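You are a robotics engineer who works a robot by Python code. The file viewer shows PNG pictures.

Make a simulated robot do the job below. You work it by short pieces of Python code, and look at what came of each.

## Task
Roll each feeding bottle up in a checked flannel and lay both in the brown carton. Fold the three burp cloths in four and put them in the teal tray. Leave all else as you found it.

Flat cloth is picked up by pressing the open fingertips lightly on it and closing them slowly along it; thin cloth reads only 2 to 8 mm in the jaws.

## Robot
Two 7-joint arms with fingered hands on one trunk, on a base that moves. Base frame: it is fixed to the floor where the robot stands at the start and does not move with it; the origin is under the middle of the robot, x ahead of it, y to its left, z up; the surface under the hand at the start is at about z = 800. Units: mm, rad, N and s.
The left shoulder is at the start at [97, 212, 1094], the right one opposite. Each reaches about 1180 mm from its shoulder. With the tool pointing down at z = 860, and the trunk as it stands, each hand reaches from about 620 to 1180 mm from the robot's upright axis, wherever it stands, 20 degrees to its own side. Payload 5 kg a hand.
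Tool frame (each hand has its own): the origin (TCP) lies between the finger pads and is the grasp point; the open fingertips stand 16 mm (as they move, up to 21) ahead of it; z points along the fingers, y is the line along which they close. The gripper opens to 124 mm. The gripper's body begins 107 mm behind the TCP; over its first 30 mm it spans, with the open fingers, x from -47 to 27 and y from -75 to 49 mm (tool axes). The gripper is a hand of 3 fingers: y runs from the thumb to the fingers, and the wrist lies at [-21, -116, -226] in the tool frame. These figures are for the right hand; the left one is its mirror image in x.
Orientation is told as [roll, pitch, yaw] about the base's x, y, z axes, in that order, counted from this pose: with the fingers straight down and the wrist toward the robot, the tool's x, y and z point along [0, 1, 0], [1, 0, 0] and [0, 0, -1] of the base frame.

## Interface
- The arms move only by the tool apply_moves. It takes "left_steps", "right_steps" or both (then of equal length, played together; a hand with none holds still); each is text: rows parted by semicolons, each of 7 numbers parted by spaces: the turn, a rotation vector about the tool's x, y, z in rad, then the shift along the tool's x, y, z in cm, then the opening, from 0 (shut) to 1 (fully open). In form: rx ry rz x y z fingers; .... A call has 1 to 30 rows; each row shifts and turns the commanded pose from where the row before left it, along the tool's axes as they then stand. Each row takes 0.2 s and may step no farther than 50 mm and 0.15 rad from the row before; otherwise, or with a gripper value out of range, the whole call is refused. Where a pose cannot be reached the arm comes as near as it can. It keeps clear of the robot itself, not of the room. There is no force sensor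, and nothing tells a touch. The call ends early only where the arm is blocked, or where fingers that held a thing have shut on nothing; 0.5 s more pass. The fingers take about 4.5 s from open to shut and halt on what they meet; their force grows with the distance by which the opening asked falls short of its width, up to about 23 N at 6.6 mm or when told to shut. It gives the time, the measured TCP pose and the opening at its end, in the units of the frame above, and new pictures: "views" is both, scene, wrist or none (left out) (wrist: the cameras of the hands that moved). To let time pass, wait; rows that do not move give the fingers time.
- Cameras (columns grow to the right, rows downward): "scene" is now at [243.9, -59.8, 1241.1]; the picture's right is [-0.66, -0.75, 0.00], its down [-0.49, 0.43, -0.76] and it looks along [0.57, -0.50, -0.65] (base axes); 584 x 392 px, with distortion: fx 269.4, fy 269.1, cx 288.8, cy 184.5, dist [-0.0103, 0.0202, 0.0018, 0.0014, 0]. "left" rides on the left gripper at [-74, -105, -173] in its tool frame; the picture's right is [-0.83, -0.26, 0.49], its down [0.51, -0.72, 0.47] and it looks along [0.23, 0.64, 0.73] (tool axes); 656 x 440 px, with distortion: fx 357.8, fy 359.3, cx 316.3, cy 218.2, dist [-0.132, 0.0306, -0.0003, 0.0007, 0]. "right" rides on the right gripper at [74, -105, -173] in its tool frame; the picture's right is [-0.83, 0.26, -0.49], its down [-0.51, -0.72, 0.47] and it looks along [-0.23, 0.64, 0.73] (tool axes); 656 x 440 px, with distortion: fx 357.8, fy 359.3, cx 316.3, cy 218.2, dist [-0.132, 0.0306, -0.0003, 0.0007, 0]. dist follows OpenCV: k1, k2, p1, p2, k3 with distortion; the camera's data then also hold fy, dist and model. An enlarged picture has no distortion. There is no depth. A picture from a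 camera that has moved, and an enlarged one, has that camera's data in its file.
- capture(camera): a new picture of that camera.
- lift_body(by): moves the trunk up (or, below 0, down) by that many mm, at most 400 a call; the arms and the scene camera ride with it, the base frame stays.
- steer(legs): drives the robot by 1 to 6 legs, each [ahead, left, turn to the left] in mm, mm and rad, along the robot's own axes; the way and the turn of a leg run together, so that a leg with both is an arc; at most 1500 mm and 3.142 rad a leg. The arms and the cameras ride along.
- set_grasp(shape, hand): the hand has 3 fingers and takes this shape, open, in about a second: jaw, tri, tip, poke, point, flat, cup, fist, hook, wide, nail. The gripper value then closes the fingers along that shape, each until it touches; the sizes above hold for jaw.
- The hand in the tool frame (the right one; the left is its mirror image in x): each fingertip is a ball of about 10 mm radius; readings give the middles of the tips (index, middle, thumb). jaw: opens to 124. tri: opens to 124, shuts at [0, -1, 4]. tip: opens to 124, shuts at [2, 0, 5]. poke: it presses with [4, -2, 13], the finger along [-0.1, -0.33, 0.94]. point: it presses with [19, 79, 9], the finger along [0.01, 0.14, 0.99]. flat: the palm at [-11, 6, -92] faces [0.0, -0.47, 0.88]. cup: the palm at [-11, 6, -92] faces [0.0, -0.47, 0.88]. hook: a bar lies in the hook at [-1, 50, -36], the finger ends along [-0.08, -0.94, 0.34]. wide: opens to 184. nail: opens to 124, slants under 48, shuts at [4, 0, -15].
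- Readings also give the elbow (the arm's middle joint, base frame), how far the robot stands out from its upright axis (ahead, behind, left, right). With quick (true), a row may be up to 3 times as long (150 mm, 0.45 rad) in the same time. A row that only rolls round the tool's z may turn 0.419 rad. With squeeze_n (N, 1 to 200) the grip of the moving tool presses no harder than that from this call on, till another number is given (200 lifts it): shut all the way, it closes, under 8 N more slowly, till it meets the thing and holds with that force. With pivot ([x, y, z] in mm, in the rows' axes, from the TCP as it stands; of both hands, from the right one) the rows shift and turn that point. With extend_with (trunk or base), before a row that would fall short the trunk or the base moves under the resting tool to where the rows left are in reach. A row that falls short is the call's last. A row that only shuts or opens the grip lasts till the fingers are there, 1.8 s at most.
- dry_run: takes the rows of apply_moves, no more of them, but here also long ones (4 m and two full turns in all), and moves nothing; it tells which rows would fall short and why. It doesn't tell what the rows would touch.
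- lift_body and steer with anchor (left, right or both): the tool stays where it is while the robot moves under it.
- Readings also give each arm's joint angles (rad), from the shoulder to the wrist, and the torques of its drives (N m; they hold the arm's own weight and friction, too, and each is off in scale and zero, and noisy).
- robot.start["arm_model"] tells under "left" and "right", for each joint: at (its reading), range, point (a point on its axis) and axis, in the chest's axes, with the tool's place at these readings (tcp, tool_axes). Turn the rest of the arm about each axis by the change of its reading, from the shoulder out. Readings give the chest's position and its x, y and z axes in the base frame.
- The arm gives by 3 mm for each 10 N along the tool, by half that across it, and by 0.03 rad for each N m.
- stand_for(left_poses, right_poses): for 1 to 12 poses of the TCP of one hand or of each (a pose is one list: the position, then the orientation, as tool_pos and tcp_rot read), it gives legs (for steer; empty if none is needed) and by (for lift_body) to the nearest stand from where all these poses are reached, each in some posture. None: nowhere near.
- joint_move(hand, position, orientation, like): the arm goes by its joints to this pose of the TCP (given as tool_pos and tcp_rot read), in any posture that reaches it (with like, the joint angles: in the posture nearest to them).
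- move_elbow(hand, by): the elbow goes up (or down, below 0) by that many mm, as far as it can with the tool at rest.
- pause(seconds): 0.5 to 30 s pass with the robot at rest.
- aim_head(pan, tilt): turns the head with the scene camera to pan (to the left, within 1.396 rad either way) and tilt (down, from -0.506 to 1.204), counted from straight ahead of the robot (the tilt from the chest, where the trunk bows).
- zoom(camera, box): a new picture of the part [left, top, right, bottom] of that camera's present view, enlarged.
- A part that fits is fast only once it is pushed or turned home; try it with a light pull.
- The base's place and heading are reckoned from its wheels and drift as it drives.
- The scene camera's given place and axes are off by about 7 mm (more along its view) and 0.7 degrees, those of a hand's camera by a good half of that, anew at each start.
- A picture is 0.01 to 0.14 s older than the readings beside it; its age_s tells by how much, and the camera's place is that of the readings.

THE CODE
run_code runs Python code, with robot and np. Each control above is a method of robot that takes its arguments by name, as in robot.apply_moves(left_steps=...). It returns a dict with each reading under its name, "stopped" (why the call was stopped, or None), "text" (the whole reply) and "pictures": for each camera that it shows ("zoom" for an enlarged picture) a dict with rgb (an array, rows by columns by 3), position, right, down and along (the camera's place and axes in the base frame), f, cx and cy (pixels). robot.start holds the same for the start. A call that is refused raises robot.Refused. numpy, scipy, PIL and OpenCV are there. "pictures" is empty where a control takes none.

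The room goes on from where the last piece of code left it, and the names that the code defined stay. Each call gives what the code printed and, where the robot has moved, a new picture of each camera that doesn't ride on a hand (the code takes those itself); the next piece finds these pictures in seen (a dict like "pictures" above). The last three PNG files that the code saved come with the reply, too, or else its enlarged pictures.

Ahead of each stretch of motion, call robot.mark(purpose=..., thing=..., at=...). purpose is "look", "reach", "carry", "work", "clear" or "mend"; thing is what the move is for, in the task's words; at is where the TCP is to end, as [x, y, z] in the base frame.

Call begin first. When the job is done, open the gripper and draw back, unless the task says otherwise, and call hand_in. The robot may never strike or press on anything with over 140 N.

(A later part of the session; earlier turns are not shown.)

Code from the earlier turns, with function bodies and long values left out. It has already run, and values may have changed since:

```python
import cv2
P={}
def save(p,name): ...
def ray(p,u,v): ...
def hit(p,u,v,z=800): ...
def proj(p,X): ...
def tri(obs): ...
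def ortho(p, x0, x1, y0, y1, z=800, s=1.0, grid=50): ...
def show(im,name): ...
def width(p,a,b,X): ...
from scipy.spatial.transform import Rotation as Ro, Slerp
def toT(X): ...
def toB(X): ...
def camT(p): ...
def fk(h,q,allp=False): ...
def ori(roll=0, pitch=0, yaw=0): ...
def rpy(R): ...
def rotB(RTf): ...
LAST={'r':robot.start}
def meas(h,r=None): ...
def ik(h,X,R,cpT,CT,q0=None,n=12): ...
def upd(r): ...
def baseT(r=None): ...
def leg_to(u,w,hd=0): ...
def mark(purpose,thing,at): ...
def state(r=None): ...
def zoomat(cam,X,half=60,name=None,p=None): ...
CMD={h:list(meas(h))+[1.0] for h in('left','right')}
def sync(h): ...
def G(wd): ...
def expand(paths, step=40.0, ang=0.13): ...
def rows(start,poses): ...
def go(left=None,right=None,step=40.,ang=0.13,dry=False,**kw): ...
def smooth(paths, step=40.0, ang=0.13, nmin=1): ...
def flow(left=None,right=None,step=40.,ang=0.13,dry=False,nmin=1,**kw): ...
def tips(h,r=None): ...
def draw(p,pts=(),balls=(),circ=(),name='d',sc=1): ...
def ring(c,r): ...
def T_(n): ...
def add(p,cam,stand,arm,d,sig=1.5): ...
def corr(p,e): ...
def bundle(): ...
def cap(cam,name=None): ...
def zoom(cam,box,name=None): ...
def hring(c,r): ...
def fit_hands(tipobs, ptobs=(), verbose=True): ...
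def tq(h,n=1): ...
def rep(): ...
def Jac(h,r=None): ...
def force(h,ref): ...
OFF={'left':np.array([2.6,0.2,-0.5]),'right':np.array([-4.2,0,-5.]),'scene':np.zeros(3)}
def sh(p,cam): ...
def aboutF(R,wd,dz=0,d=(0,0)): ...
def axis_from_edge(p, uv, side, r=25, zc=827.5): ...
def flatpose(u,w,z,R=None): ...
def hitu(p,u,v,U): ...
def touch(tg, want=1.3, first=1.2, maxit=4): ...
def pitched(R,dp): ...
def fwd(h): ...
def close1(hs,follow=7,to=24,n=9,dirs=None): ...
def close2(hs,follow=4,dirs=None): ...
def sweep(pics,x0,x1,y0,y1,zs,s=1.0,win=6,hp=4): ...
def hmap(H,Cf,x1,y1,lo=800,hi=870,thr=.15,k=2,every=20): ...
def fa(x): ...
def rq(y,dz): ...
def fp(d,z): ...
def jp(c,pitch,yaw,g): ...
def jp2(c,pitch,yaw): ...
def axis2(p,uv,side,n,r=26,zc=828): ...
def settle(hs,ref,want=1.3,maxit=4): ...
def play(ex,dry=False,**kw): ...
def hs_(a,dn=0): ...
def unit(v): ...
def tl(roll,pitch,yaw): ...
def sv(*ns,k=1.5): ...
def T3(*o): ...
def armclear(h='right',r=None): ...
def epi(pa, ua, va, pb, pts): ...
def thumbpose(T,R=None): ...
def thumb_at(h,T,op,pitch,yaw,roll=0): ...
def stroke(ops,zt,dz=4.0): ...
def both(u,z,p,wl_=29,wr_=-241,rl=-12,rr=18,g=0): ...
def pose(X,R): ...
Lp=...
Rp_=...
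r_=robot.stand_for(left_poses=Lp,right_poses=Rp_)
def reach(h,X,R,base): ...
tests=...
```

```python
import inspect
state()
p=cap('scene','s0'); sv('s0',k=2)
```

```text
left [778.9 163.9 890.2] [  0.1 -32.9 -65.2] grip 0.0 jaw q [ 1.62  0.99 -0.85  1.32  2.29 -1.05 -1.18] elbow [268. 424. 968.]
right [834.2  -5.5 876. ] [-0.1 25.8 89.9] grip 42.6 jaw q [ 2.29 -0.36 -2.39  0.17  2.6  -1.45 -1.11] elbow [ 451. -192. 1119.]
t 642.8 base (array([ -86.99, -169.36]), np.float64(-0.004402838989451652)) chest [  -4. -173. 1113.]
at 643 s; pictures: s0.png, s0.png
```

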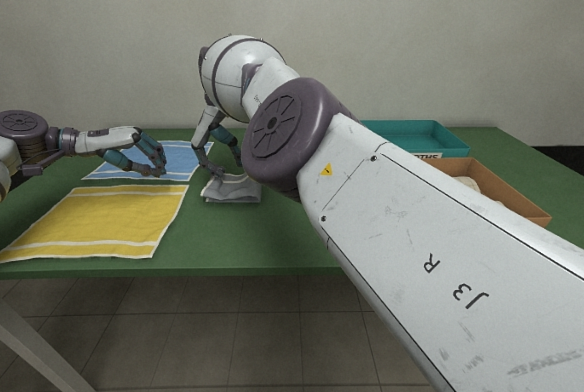

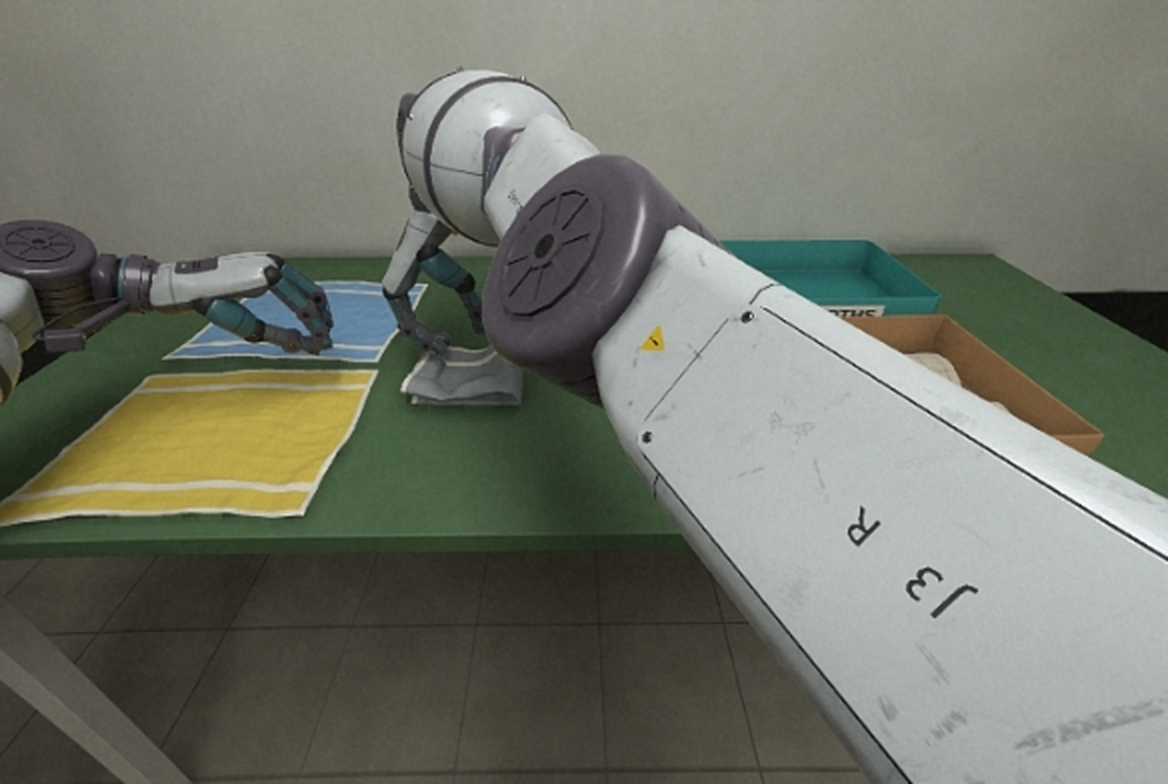

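```python
L=[([740,140,935],ori(0,-25,-50),G(15)),([600,20,960],ori(0,-10,-15),G(45)),([510,-39,950],ori(0,-6,0),G(54))]
Rr=[([815,-20,930],ori(0,18,80),G(48)),([650,-200,965],ori(0,0,30),G(54)),([510,-299,950],ori(0,-6,0),G(54))]
r=flow(left=L,right=Rr,dry=True)
```

```text
14 rows: every row is in reach
left fingertips at the last pose, as now bent (base frame): [[483.0, -195.0, 945.0], [488.0, -171.0, 946.0], [472.0, -182.0, 946.0]]
right fingertips at the last pose, as now bent (base frame): [[435.0, -434.0, 948.0], [429.0, -458.0, 948.0], [373.0, -424.0, 942.0]]
at 643 s; pictures: scene
```

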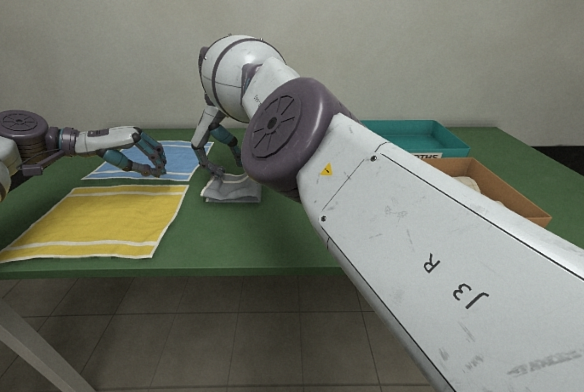

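```python
mark('clear','grey burp cloth',[510,-299,950])
r=flow(left=L,right=Rr,squeeze_n=14)
state(); print(armclear())
p=cap('scene','s0'); sv('s0',k=2)
```

```text
left at [510.8 -40.1 949.8] [ 0.  -6.  -0.2] err [ 0.8 -1.1 -0.2] grip 54.2
right at [ 510.  -300.   949.2] [ 0.1 -6.1 -0.2] err [-0.  -1.  -0.8] grip 52.2
left [510.8 -40.1 949.8] [ 0.  -6.  -0.2] grip 54.2 jaw q [ 2.02  0.95 -1.17  2.48  0.95 -1.71  1.38] elbow [ 319.  408. 1054.]
right [ 510.  -300.   949.2] [ 0.1 -6.1 -0.2] grip 52.2 jaw q [ 2.61  0.95 -1.82  2.48  1.03 -1.42  1.59] elbow [ 295. -755. 1209.]
t 646.8 base (array([ -86.89, -169.33]), np.float64(-0.004402838989451652)) chest [  -2. -173. 1106.]
([291, 564], array([ 295., -755., 1209.]), array([ 371., -321., 1162.]))
at 647 s; pictures: scene, s0.png, s0.png
```

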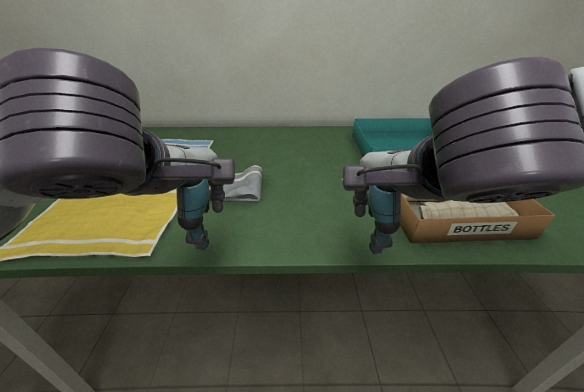

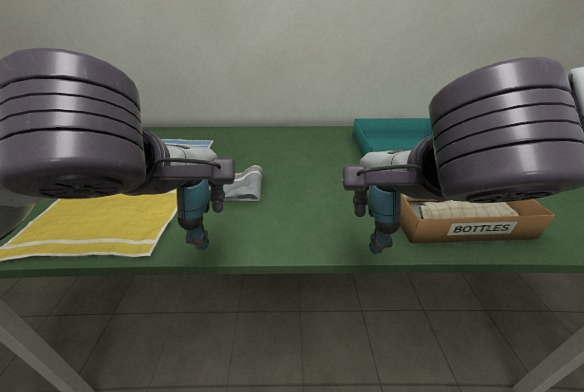

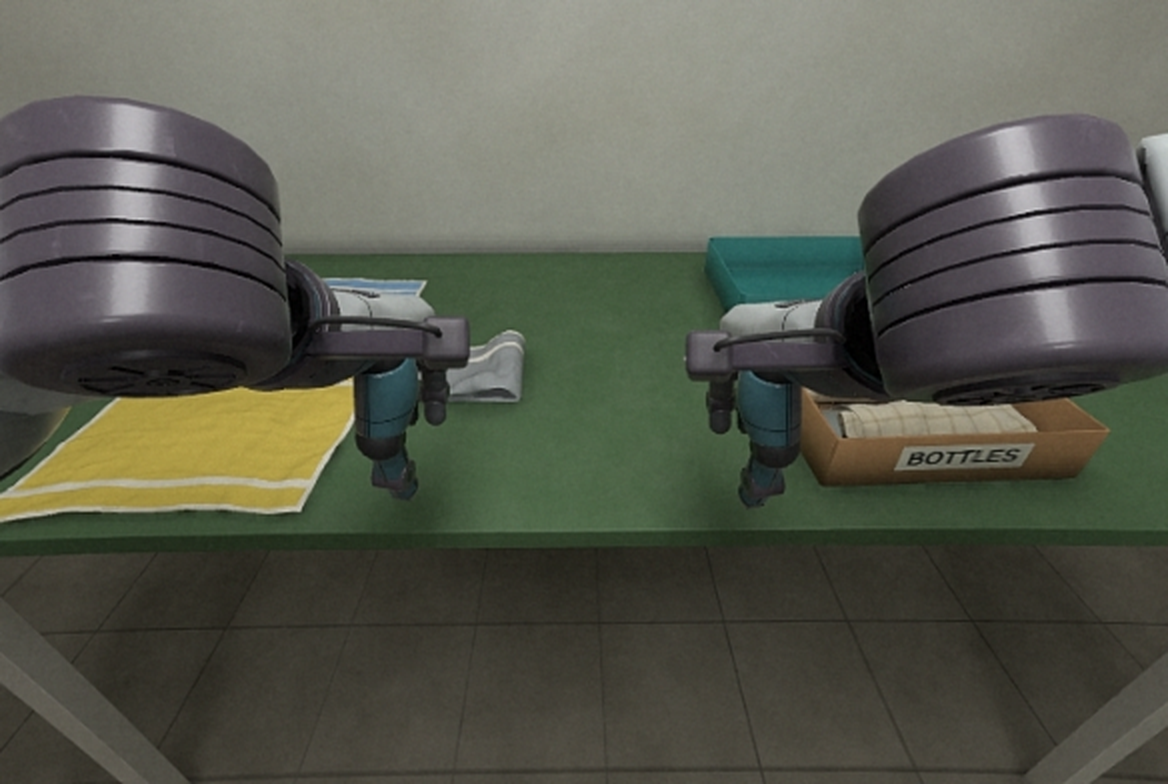

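```python
mark('look','yellow burp cloth',[510,-39,950])
r=upd(robot.aim_head(pan=1.1,tilt=0.75))
p=cap('scene','s1'); sv('s1',k=2)
pl=cap('left','l1'); sv('l1',k=1.5)
```

```text
at 649 s; pictures: scene, s1.png, l1.png, l1.png
```

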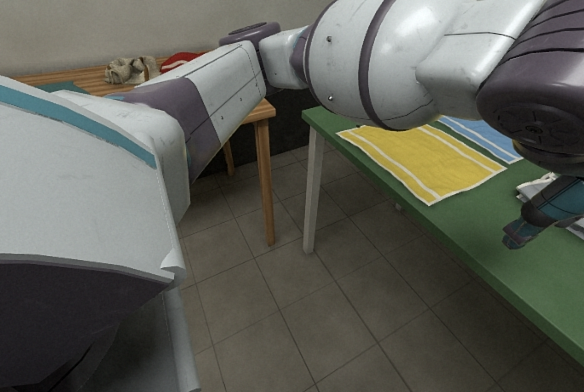

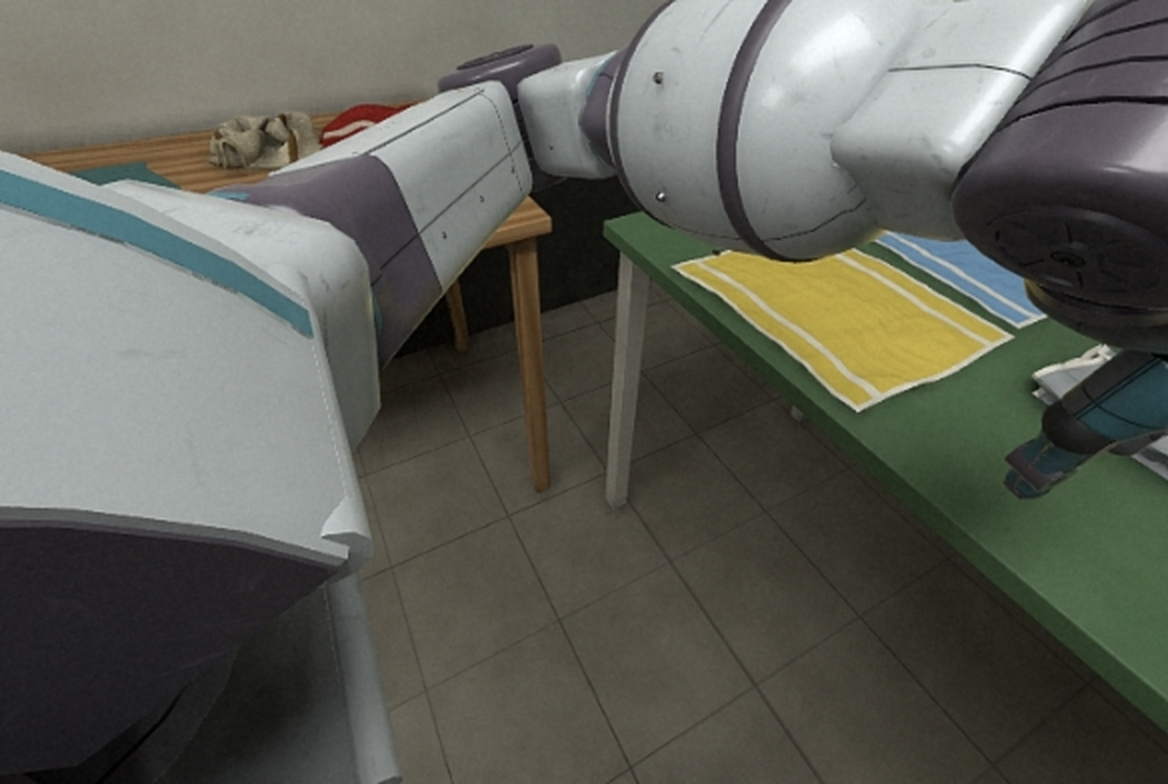

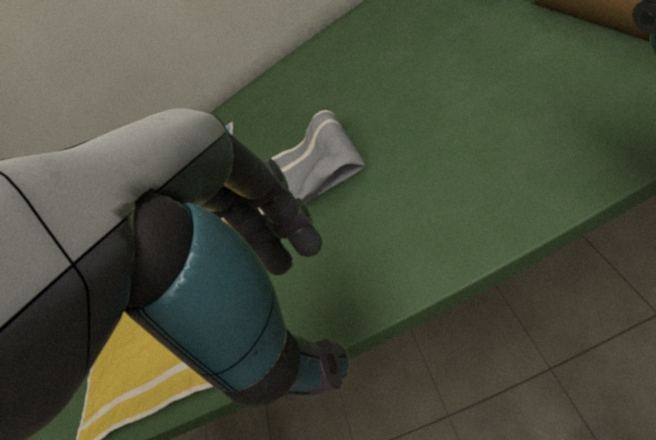

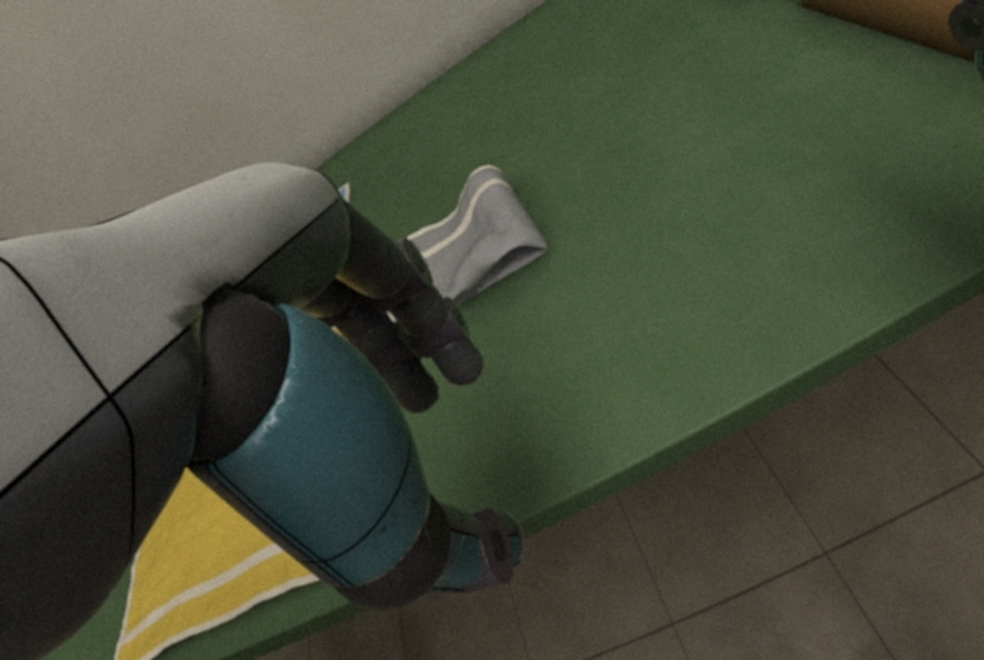

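```python
p=P['s1']
print('green leg foot',hit(p,617/2,505/2,0))
f=hit(p,541/2,490/2,0);print('wood leg foot',f)
print('wood far leg',hit(p,461/2,350/2,0))
for z in (700,750,800,850):
    print(z,'corner',hit(p,551/2,217/2,z).round(),'edge',hit(p,490/2,232/2,z).round(),'legtop',hit(p,522/2,240/2,z-30).round(),'rag',hit(p,250/2,165/2,z).round(),'red',hit(p,340/2,145/2,z).round(),'teal',hit(p,150/2,185/2,z).round())
for n,(u,v) in dict(yNL=(672,267),yNR=(858,411),yFR=(1013,336),bNR=(1019,328)).items(): print(n,hit(p,u/2,v/2,804).round())
```

```text
green leg foot [583.55 565.96   0.  ]
wood leg foot [424.98 699.84   0.  ]
wood far leg [ 415.32 1351.47    0.  ]
700 corner [551. 850. 700.] edge [416. 848. 700.] legtop [479. 840. 670.] rag [  12. 1430.  700.] red [ 229. 1464.  700.] teal [-195. 1407.  700.]
750 corner [511. 761. 750.] edge [389. 760. 750.] legtop [448. 757. 720.] rag [  23. 1286.  750.] red [ 220. 1317.  750.] teal [-165. 1266.  750.]
800 corner [471. 672. 800.] edge [362. 671. 800.] legtop [417. 674. 770.] rag [  34. 1143.  800.] red [ 210. 1171.  800.] teal [-134. 1125.  800.]
850 corner [431. 584. 850.] edge [335. 583. 850.] legtop [385. 591. 820.] rag [  45. 1000.  850.] red [ 201. 1024.  850.] teal [-104.  983.  850.]
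yNL [559. 446. 804.]
yNR [574. 120. 804.]
yFR [844. 123. 804.]
bNR [866. 130. 804.]
at 649 s; pictures: none, as the robot has not moved
```

```python
mark('reach','yellow burp cloth',[617,395,950])
r=upd(robot.steer(legs=[leg_to(20,265)]))
r=upd(robot.aim_head(pan=0,tilt=0.65))
sync('left');sync('right');state()
p=cap('scene','s2'); sv('s2',k=2)
cap('left','l2');cap('right','r2');sv('l2','r2',k=1.5)
```

```text
left [620.2 390.7 949.9] [-0.  -6.  -0.3] grip 54.2 jaw q [ 2.02  0.95 -1.17  2.48  0.95 -1.71  1.38] elbow [ 429.  839. 1054.]
right [618.7 130.7 949.3] [ 0.1 -6.1 -0.4] grip 52.2 jaw q [ 2.61  0.95 -1.82  2.48  1.03 -1.42  1.59] elbow [ 403. -324. 1209.]
t 654.4 base (array([ 22.43, 262.32]), np.float64(-0.007402838989451654)) chest [ 107.  259. 1106.]
at 654 s; pictures: scene, r2.png, l2.png, r2.png
```

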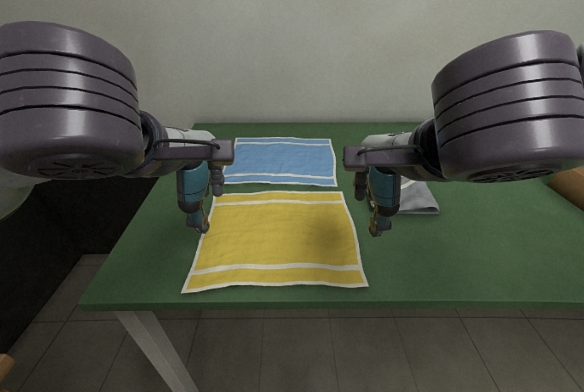

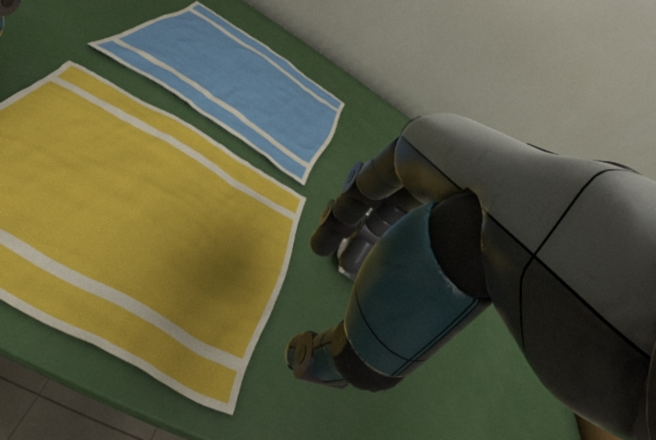

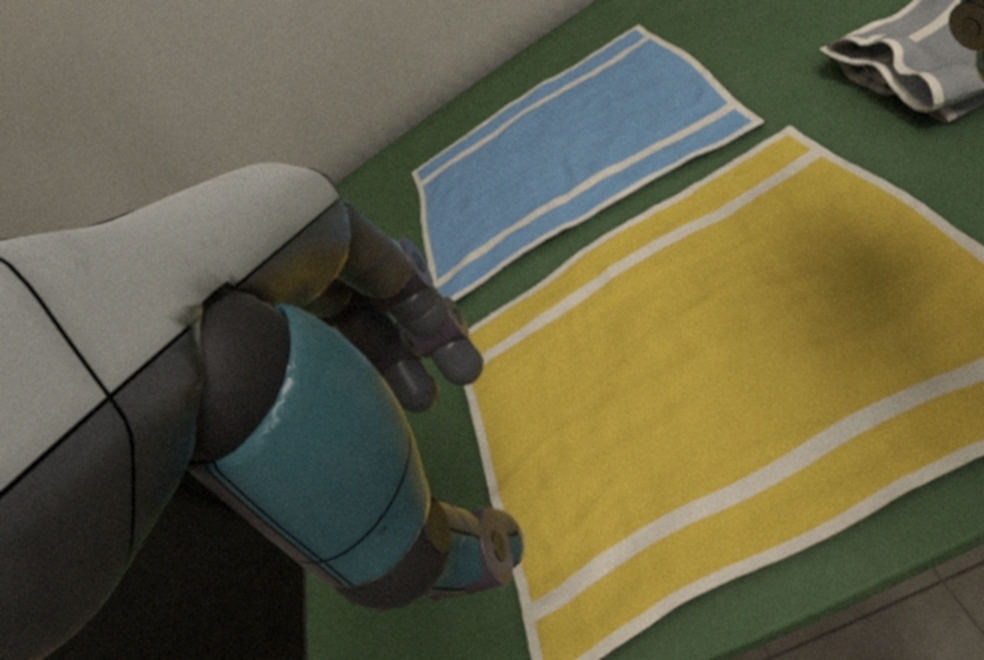

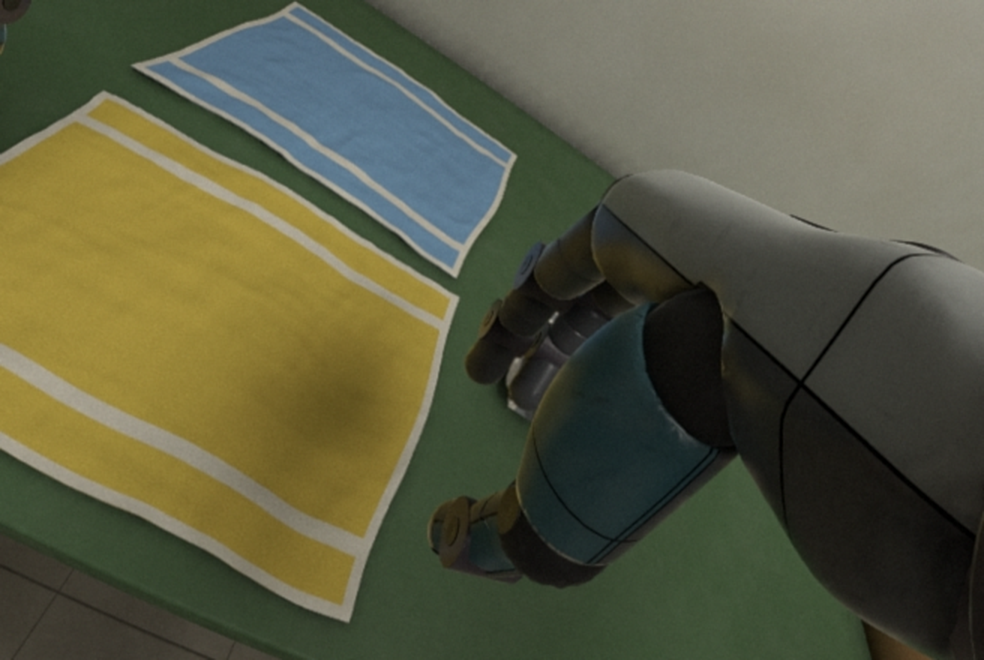

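```python
z2=zoom('scene',[160,120,400,300],'z2')
ims=[ortho(z2,530,1200,60,510,z=804,s=1.1),ortho(sh(P['l2'],'left'),530,1200,60,510,z=804,s=1.1),ortho(sh(P['r2'],'right'),530,1200,60,510,z=804,s=1.1)]
show(np.hstack(ims),'/tmp/o')
k=1.5
L2,R2=sh(P['l2'],'left'),sh(P['r2'],'right')
print('yFR',T3((L2,789,126),(R2,459,296)))
print('bNR',T3((L2,764,121),(R2,457,277)))
print('bFR',T3((L2,640,26),(R2,517,156)))
print('bFL',T3((L2,412,173),(R2,297,3)))
```

```text
yFR (array([840.33, 119.64, 801.75]), [0.5, 0.5])
bNR (array([863.78, 126.81, 799.7 ]), [0.6, 0.6])
bFR (array([1126.62,  110.78,  803.76]), [0.3, 0.3])
bFL (array([1154.12,  441.36,  798.43]), [0.5, 0.5])
at 654 s; pictures: z2.png, o.png
```

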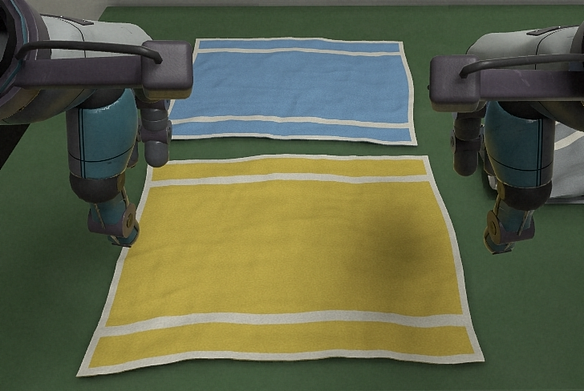

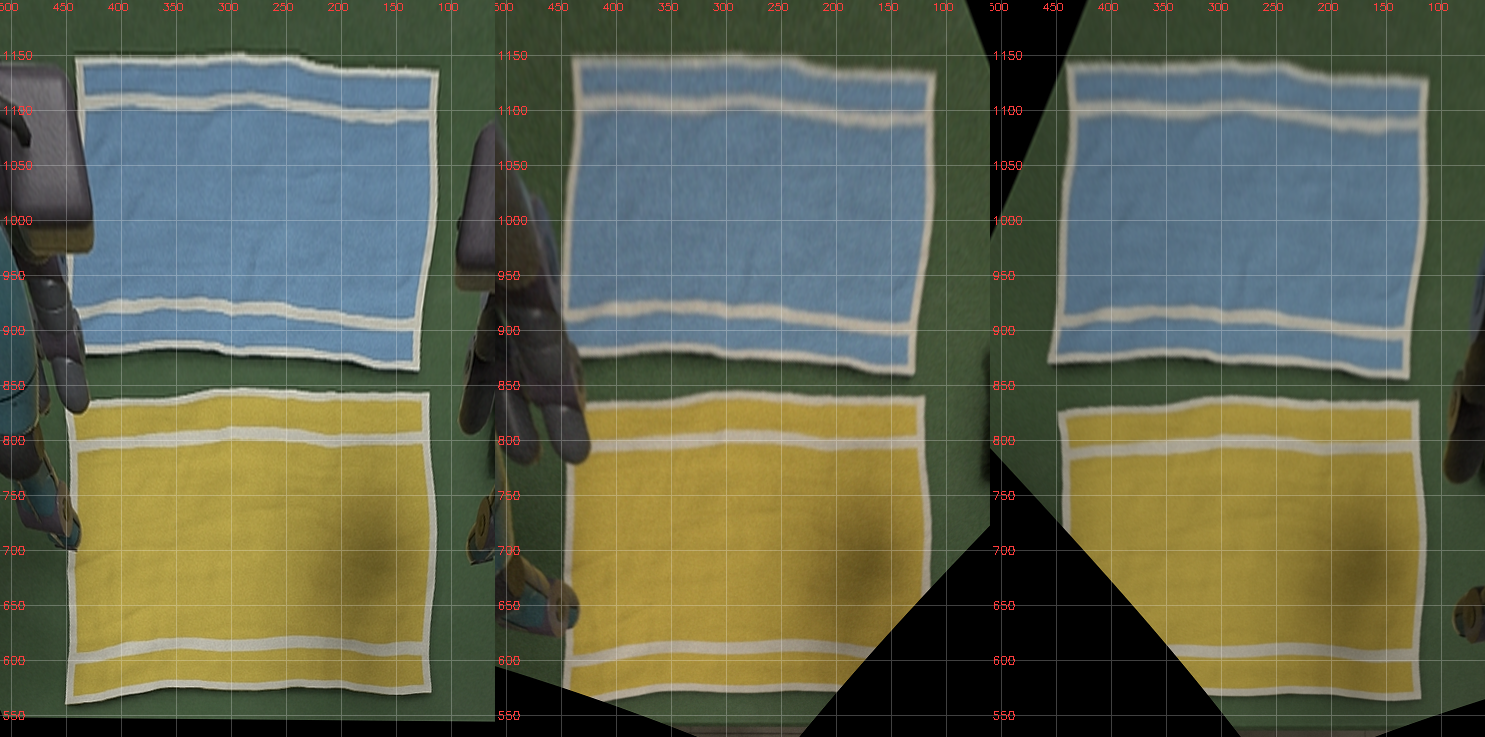

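```python
import linecache
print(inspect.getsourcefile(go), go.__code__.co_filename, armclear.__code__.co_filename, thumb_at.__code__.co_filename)
ks=[k_ for k_ in linecache.cache if k_.startswith(go.__code__.co_filename[:5])]
print(len(ks),ks[:3],ks[-3:])
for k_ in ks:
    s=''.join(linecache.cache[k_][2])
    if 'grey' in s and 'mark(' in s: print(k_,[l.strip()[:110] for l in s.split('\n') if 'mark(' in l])
```

```text
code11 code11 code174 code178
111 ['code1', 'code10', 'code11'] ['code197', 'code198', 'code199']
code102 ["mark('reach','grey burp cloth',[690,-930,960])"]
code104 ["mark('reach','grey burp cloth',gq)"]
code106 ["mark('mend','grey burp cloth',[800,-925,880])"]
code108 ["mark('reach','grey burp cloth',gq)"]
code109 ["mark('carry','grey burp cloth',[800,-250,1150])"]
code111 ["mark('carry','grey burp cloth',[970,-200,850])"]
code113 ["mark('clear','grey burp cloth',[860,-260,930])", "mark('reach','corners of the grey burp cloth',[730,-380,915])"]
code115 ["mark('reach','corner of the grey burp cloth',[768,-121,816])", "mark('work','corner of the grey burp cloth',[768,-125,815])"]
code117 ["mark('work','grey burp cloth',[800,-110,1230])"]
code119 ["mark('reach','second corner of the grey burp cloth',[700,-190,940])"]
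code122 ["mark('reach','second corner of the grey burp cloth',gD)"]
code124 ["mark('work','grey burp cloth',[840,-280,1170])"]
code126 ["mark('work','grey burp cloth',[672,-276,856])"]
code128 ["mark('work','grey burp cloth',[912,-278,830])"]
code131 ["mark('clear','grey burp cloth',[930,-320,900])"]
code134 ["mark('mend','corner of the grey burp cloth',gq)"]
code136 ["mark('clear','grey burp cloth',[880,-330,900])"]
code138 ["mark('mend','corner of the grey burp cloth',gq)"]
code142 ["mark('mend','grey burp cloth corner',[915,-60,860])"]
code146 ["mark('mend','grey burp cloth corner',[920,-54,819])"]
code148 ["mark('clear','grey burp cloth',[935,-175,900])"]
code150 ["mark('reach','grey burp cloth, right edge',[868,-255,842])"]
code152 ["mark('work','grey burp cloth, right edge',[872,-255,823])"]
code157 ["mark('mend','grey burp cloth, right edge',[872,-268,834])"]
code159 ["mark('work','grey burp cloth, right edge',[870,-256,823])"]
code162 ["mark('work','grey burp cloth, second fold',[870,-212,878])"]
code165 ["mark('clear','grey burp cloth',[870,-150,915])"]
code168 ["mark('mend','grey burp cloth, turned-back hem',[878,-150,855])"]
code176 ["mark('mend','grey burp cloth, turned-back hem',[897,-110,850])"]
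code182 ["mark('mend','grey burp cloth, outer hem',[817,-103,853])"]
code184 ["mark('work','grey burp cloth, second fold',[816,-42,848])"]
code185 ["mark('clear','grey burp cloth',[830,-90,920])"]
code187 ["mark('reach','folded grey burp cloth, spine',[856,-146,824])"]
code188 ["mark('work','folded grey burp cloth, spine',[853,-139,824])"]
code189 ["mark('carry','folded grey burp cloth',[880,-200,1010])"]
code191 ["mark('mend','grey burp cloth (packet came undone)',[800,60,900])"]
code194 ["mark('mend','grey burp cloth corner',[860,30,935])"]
at 654 s; pictures: none, as the robot has not moved
```

```python
XL,RL,g=thumb_at('left',[571,413,814],46,-1.8,0);XR,RR,g=thumb_at('right',[575,153,814],46,-1.8,0)
print(XL,XR)
def arc(X0,w1,pts): return [([u,X0[1]+(w1-X0[1])*t,z],ori(0,p,0),0) for (u,z,p,t) in pts]
pts=[(632,850,-2,.2),(680,885,8,.5),(725,897,20,.8),(765,872,33,1)]
r=flow(left=[(XL+[0,0,25],RL,g),(XL,RL,g)]+arc(XL,XL[1]+5,pts),right=[(XR+[0,0,25],RR,g),(XR,RR,g)]+arc(XR,XR[1]+5,pts),dry=True)
```

```text
[601.85 412.8  818.82] [612.65 153.   823.32]
10 rows: every row is in reach
left fingertips at the last pose, as now bent (base frame): [[877.0, 164.0, 847.0], [884.0, 188.0, 848.0], [821.0, 191.0, 890.0]]
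right fingertips at the last pose, as now bent (base frame): [[808.0, -67.0, 848.0], [800.0, -91.0, 848.0], [747.0, -59.0, 889.0]]
at 654 s; pictures: scene
```

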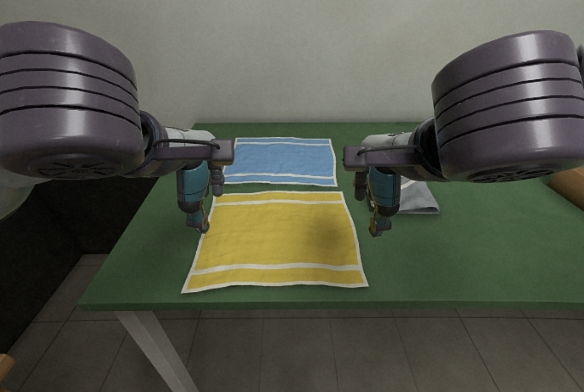

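```python
mark('reach','yellow burp cloth, near corners',XR)
flow(left=[(XL+[4,-4,55],RL,g),(XL+[0,0,9],RL,g)],right=[(XR+[2,-4,55],RR,g),(XR+[0,0,9],RR,g)],step=32)
state();print(tips('left'),tips('right'))
zoom('left',[200,200,460,400],'zb');zoom('right',[200,200,460,400],'zc');zoom('scene',[160,200,400,330],'za');sv('za','zb','zc')
```

```text
left at [602.9 414.1 828. ] [ 0.1 -1.6 -0.3] err [1.1 1.3 0.2] grip 47.6
right at [613.8 154.1 832.6] [ 0.1 -1.8 -0.1] err [1.2 1.1 0.3] grip 45.8
left [602.9 414.1 828. ] [ 0.1 -1.6 -0.3] grip 47.6 jaw q [ 1.82  1.04 -1.29  2.5   0.75 -1.57  1.38] elbow [ 383.  865. 1004.]
right [613.8 154.1 832.6] [ 0.1 -1.8 -0.1] grip 45.8 jaw q [ 2.43  0.86 -1.94  2.45  0.83 -1.38  1.72] elbow [ 450. -296. 1160.]
t 656.4 base (array([ 22.43, 262.32]), np.float64(-0.007402838989451654)) chest [ 107.  259. 1106.]
[[635.49 406.04 823.9 ]
 [636.22 430.34 823.86]
 [569.29 413.99 824.56]] [[645.78 163.33 828.41]
 [645.95 138.73 828.26]
 [580.05 153.62 827.95]]
at 656 s; pictures: scene, za.png, zb.png, zc.png
```

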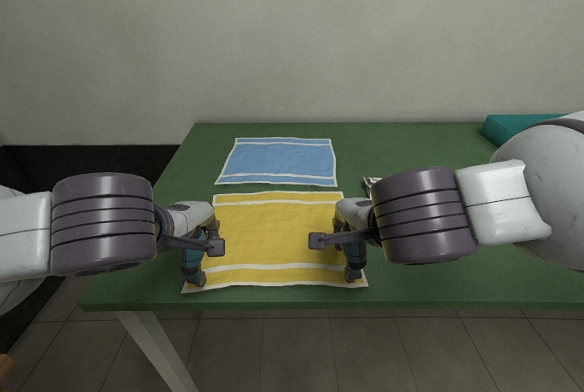

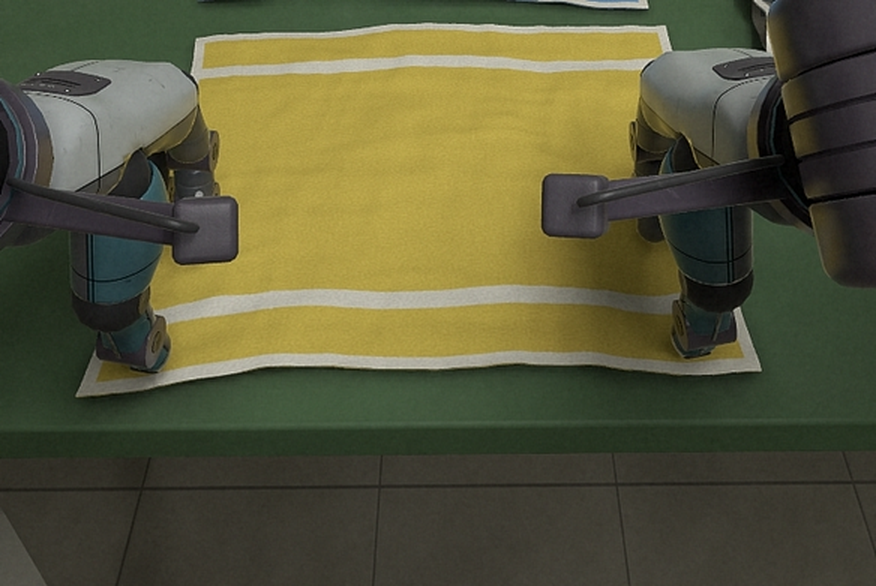

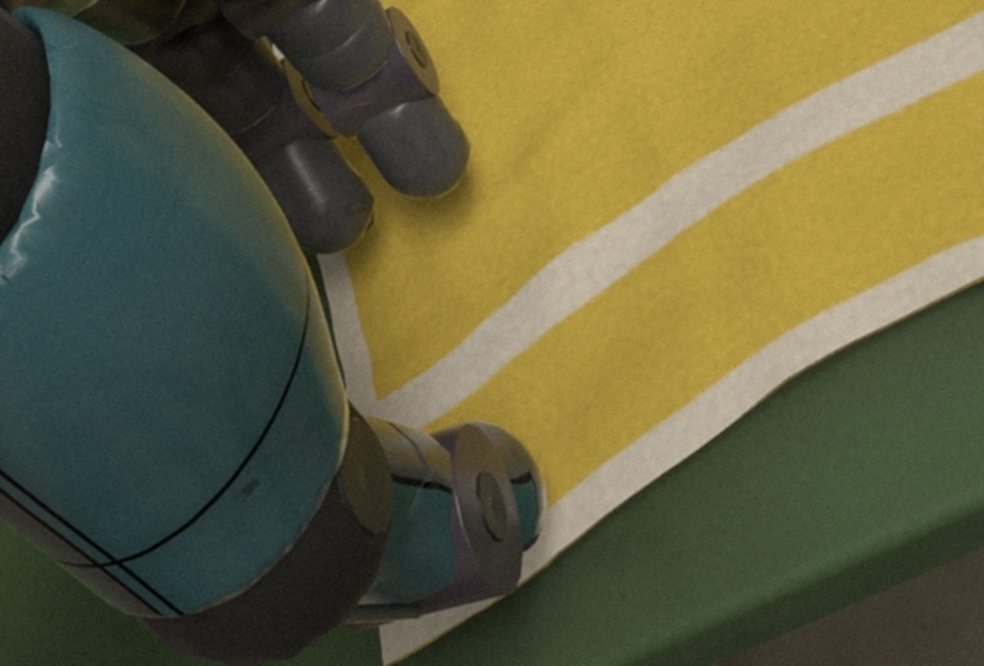

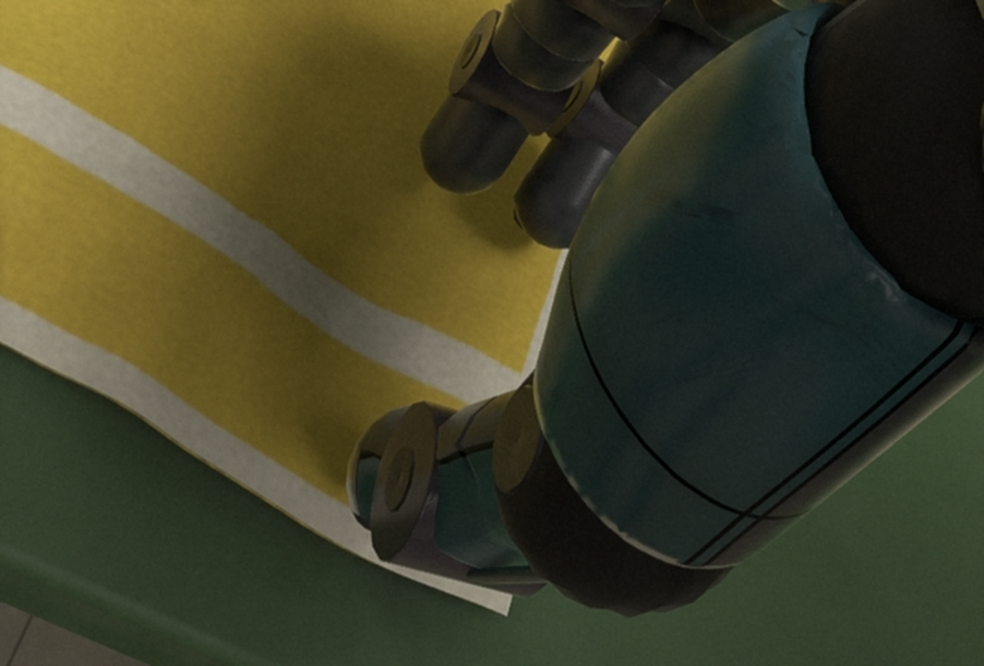

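```python
def foot(h,n,z=804):
    p=P[n];im=p['rgb'].copy()
    for t in tips(h):
        q=t.copy();q[2]=z-OFF[h][2]
        u,v=proj(p,q)[0];cv2.circle(im,(int(u),int(v)),4,(255,0,0),-1)
        u,v=proj(p,t)[0];cv2.circle(im,(int(u),int(v)),4,(0,255,255),-1)
    return im
show(np.hstack([foot('left','zb'),foot('right','zc')]),'/tmp/o')
k=1.5
print(hit(sh(P['zb'],'left'),540/k,572/k,804),hit(sh(P['zb'],'left'),384/k,664/k,804),hit(sh(P['zc'],'right'),380/k,565/k,804),hit(sh(P['zc'],'right'),509/k,614/k,804))
```

```text
[560.53 416.2  804.  ] [557.83 449.82 804.  ] [563.56 145.4  804.  ] [565.53 118.04 804.  ]
at 656 s; pictures: o.png
```

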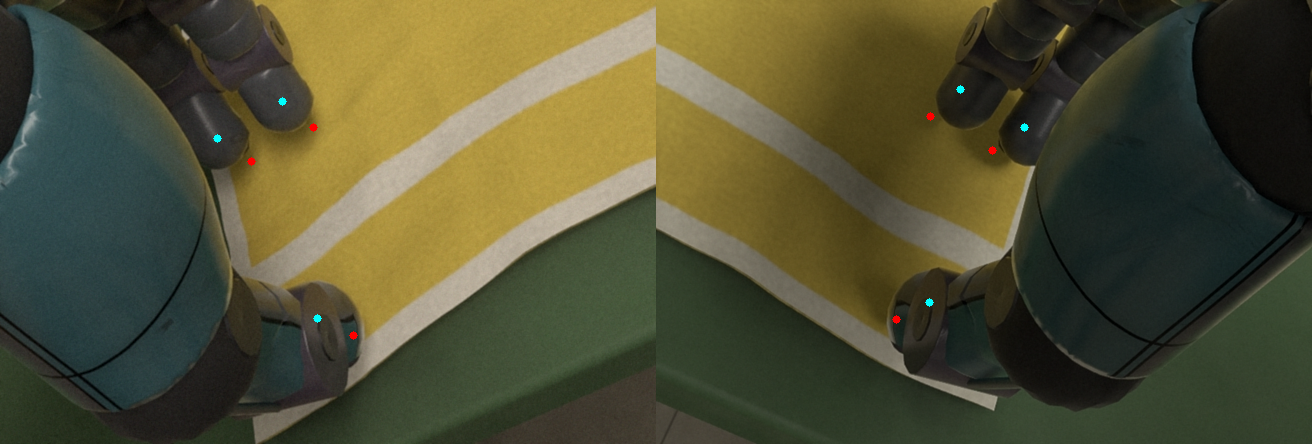

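```python
mark('work','yellow burp cloth, near corners',[608.5,153,823])
print(touch({'left':([598,412.5],817.5,RL),'right':([608.5,153],823.0,RR)},want=1.3))
print(tips('left'),tips('right'))
close1(['left','right'],follow=7,to=20,n=8)
zoom('left',[200,200,460,400],'zb');zoom('right',[200,200,460,400],'zc');zoom('scene',[160,200,400,330],'za');sv('za','zb','zc')
```

```text
left at [598.5 413.6 816.7] [ 0.1 -1.6 -0.3] err [0.5 1.1 0.4] grip 47.6
right at [608.5 153.6 822.1] [ 0.2 -1.9 -0.1] err [0.  0.6 0.3] grip 45.8
   left z 816.7 err 0.4 F 0.4
   right z 822.1 err 0.3 F 0.1
left at [597.7 413.8 815.5] [ 0.1 -1.6 -0.3] err [-0.3  1.3  0.1] grip 47.6
right at [608.6 153.7 821.3] [ 0.2 -1.8 -0.1] err [0.1 0.7 1.1] grip 45.8
   left z 815.5 err 0.1 F 0.5
   right z 821.3 err 1.1 F 0.7
left at [597.5 413.6 815.5] [ 0.1 -1.5 -0.3] err [-0.5  1.1  1.9] grip 46.7
   left z 815.5 err 1.9 F 5.0
   right z 821.3 err 1.1 F 2.0
{'left': np.float64(815.4999999999999), 'right': np.float64(821.2999999999998)}
[[630.09 405.57 811.33]
 [630.82 429.87 811.3 ]
 [563.83 413.73 810.52]] [[640.39 162.87 817.13]
 [640.56 138.27 816.93]
 [574.66 153.16 816.65]]
left at [604.6 413.  814.7] [ 0.1 -2.3  0.2] err [-0.4  0.5  1.3] grip 27.5
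right at [615.3 153.6 821.4] [ 0.2 -2.5  0. ] err [-0.2  0.6  1.4] grip 24.6
left [[-7.6, 22.0, 4.2], [14.8, 23.8, 3.6], [-0.4, -20.3, 2.4]]
right [[8.3, 20.0, 5.4], [-15.0, 21.4, 5.1], [-0.4, -22.3, 2.3]]
at 661 s; pictures: scene, za.png, zb.png, zc.png
```

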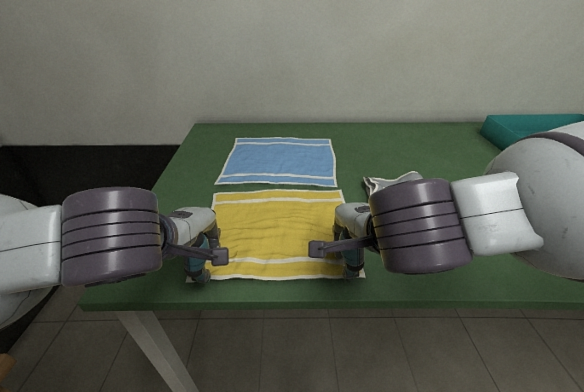

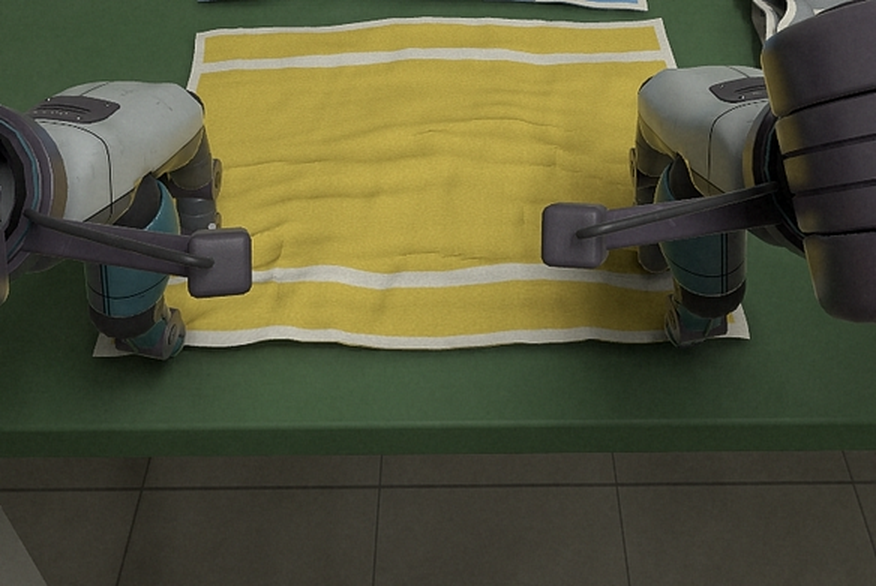

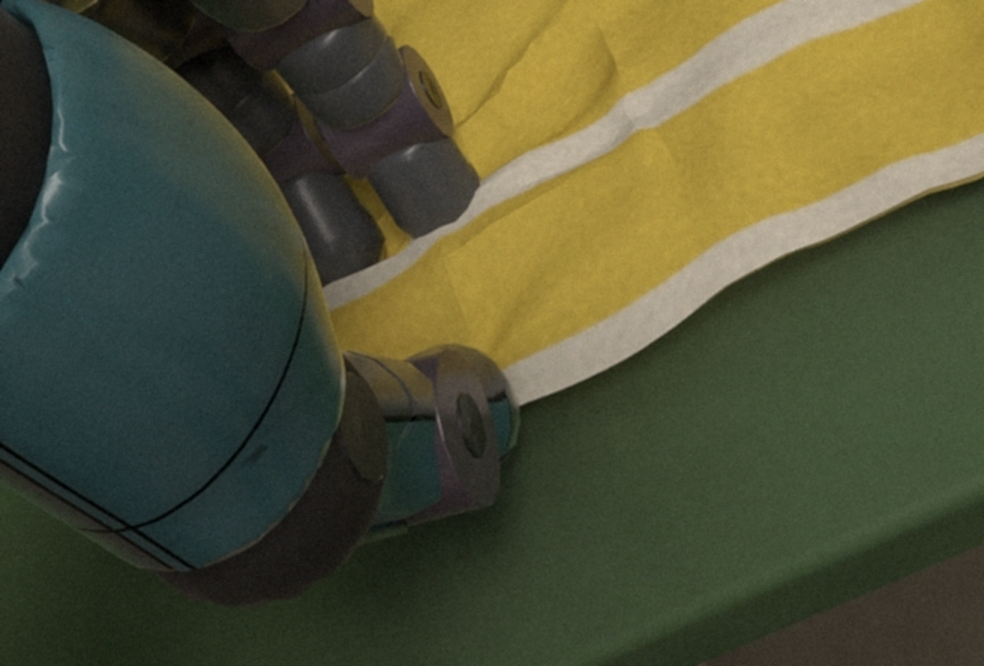

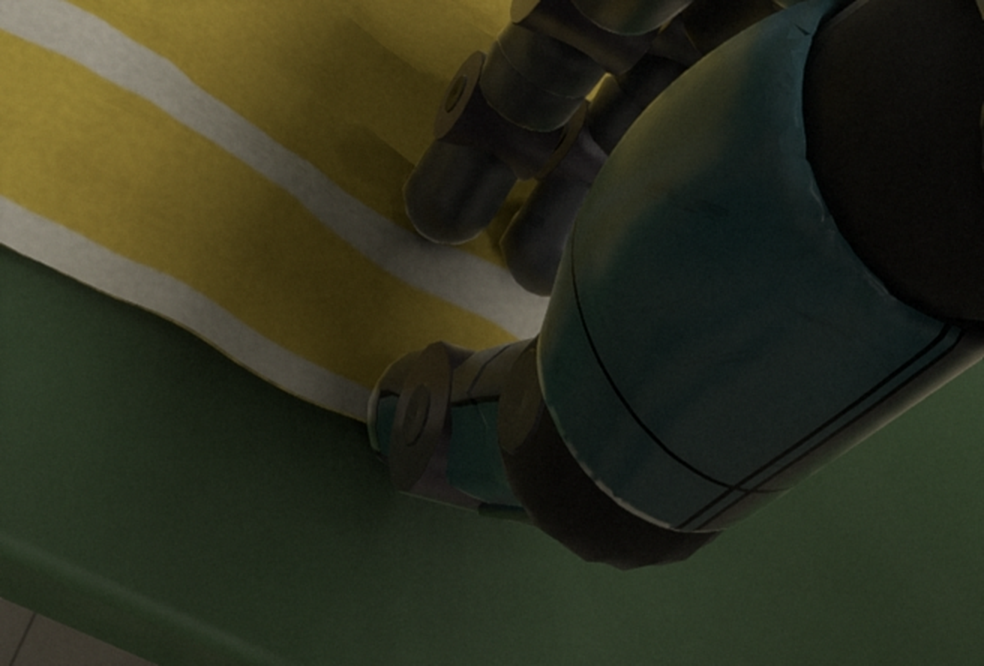

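```python
mark('mend','yellow burp cloth, near corners',[628,153,821])
ref=LAST['r']
Xl=CMD['left'][0].copy();Xr=CMD['right'][0].copy()
go(left=[(Xl+[12.5,0,1.3],None,G(50),7),(Xl+[12.5,0,-0.6],ori(0,-0.5,0),None,2)],right=[(Xr+[12.5,0,1.0],None,G(50),7),(Xr+[12.5,0,-1.2],ori(0,0,0),None,2)],squeeze_n=8)
for h in ('left','right'): print(LAST['r'][h+'_fingertips'],tips(h),force(h,ref))
zoom('left',[200,200,460,400],'zb');zoom('right',[200,200,460,400],'zc');zoom('scene',[160,200,400,330],'za');sv('za','zb','zc')
```

```text
left at [616.9 413.1 814.3] [-0.1 -0.2  0.1] err [-0.6  0.6  1.5] grip 52.8
right at [629.  153.2 820.7] [ 0.1 -0.1 -0.2] err [1.  0.2 1.9] grip 51.9
[[-8.0, 33.2, 5.4], [15.0, 33.9, 5.1], [0.3, -39.7, 4.3]] [[650.12 405.13 809.04]
 [650.78 428.13 809.32]
 [577.2  413.31 809.84]] (array([ 0.2, -0.3, -0.6]), np.float64(-0.3))
[[8.8, 34.1, 5.0], [-16.4, 33.3, 5.2], [-0.3, -39.8, 4.6]] [[663.15 161.89 815.79]
 [662.27 136.69 815.53]
 [589.22 153.04 816.02]] (array([ 2.9, -0. , -1.5]), np.float64(1.4))
at 665 s; pictures: scene, za.png, zb.png, zc.png
```

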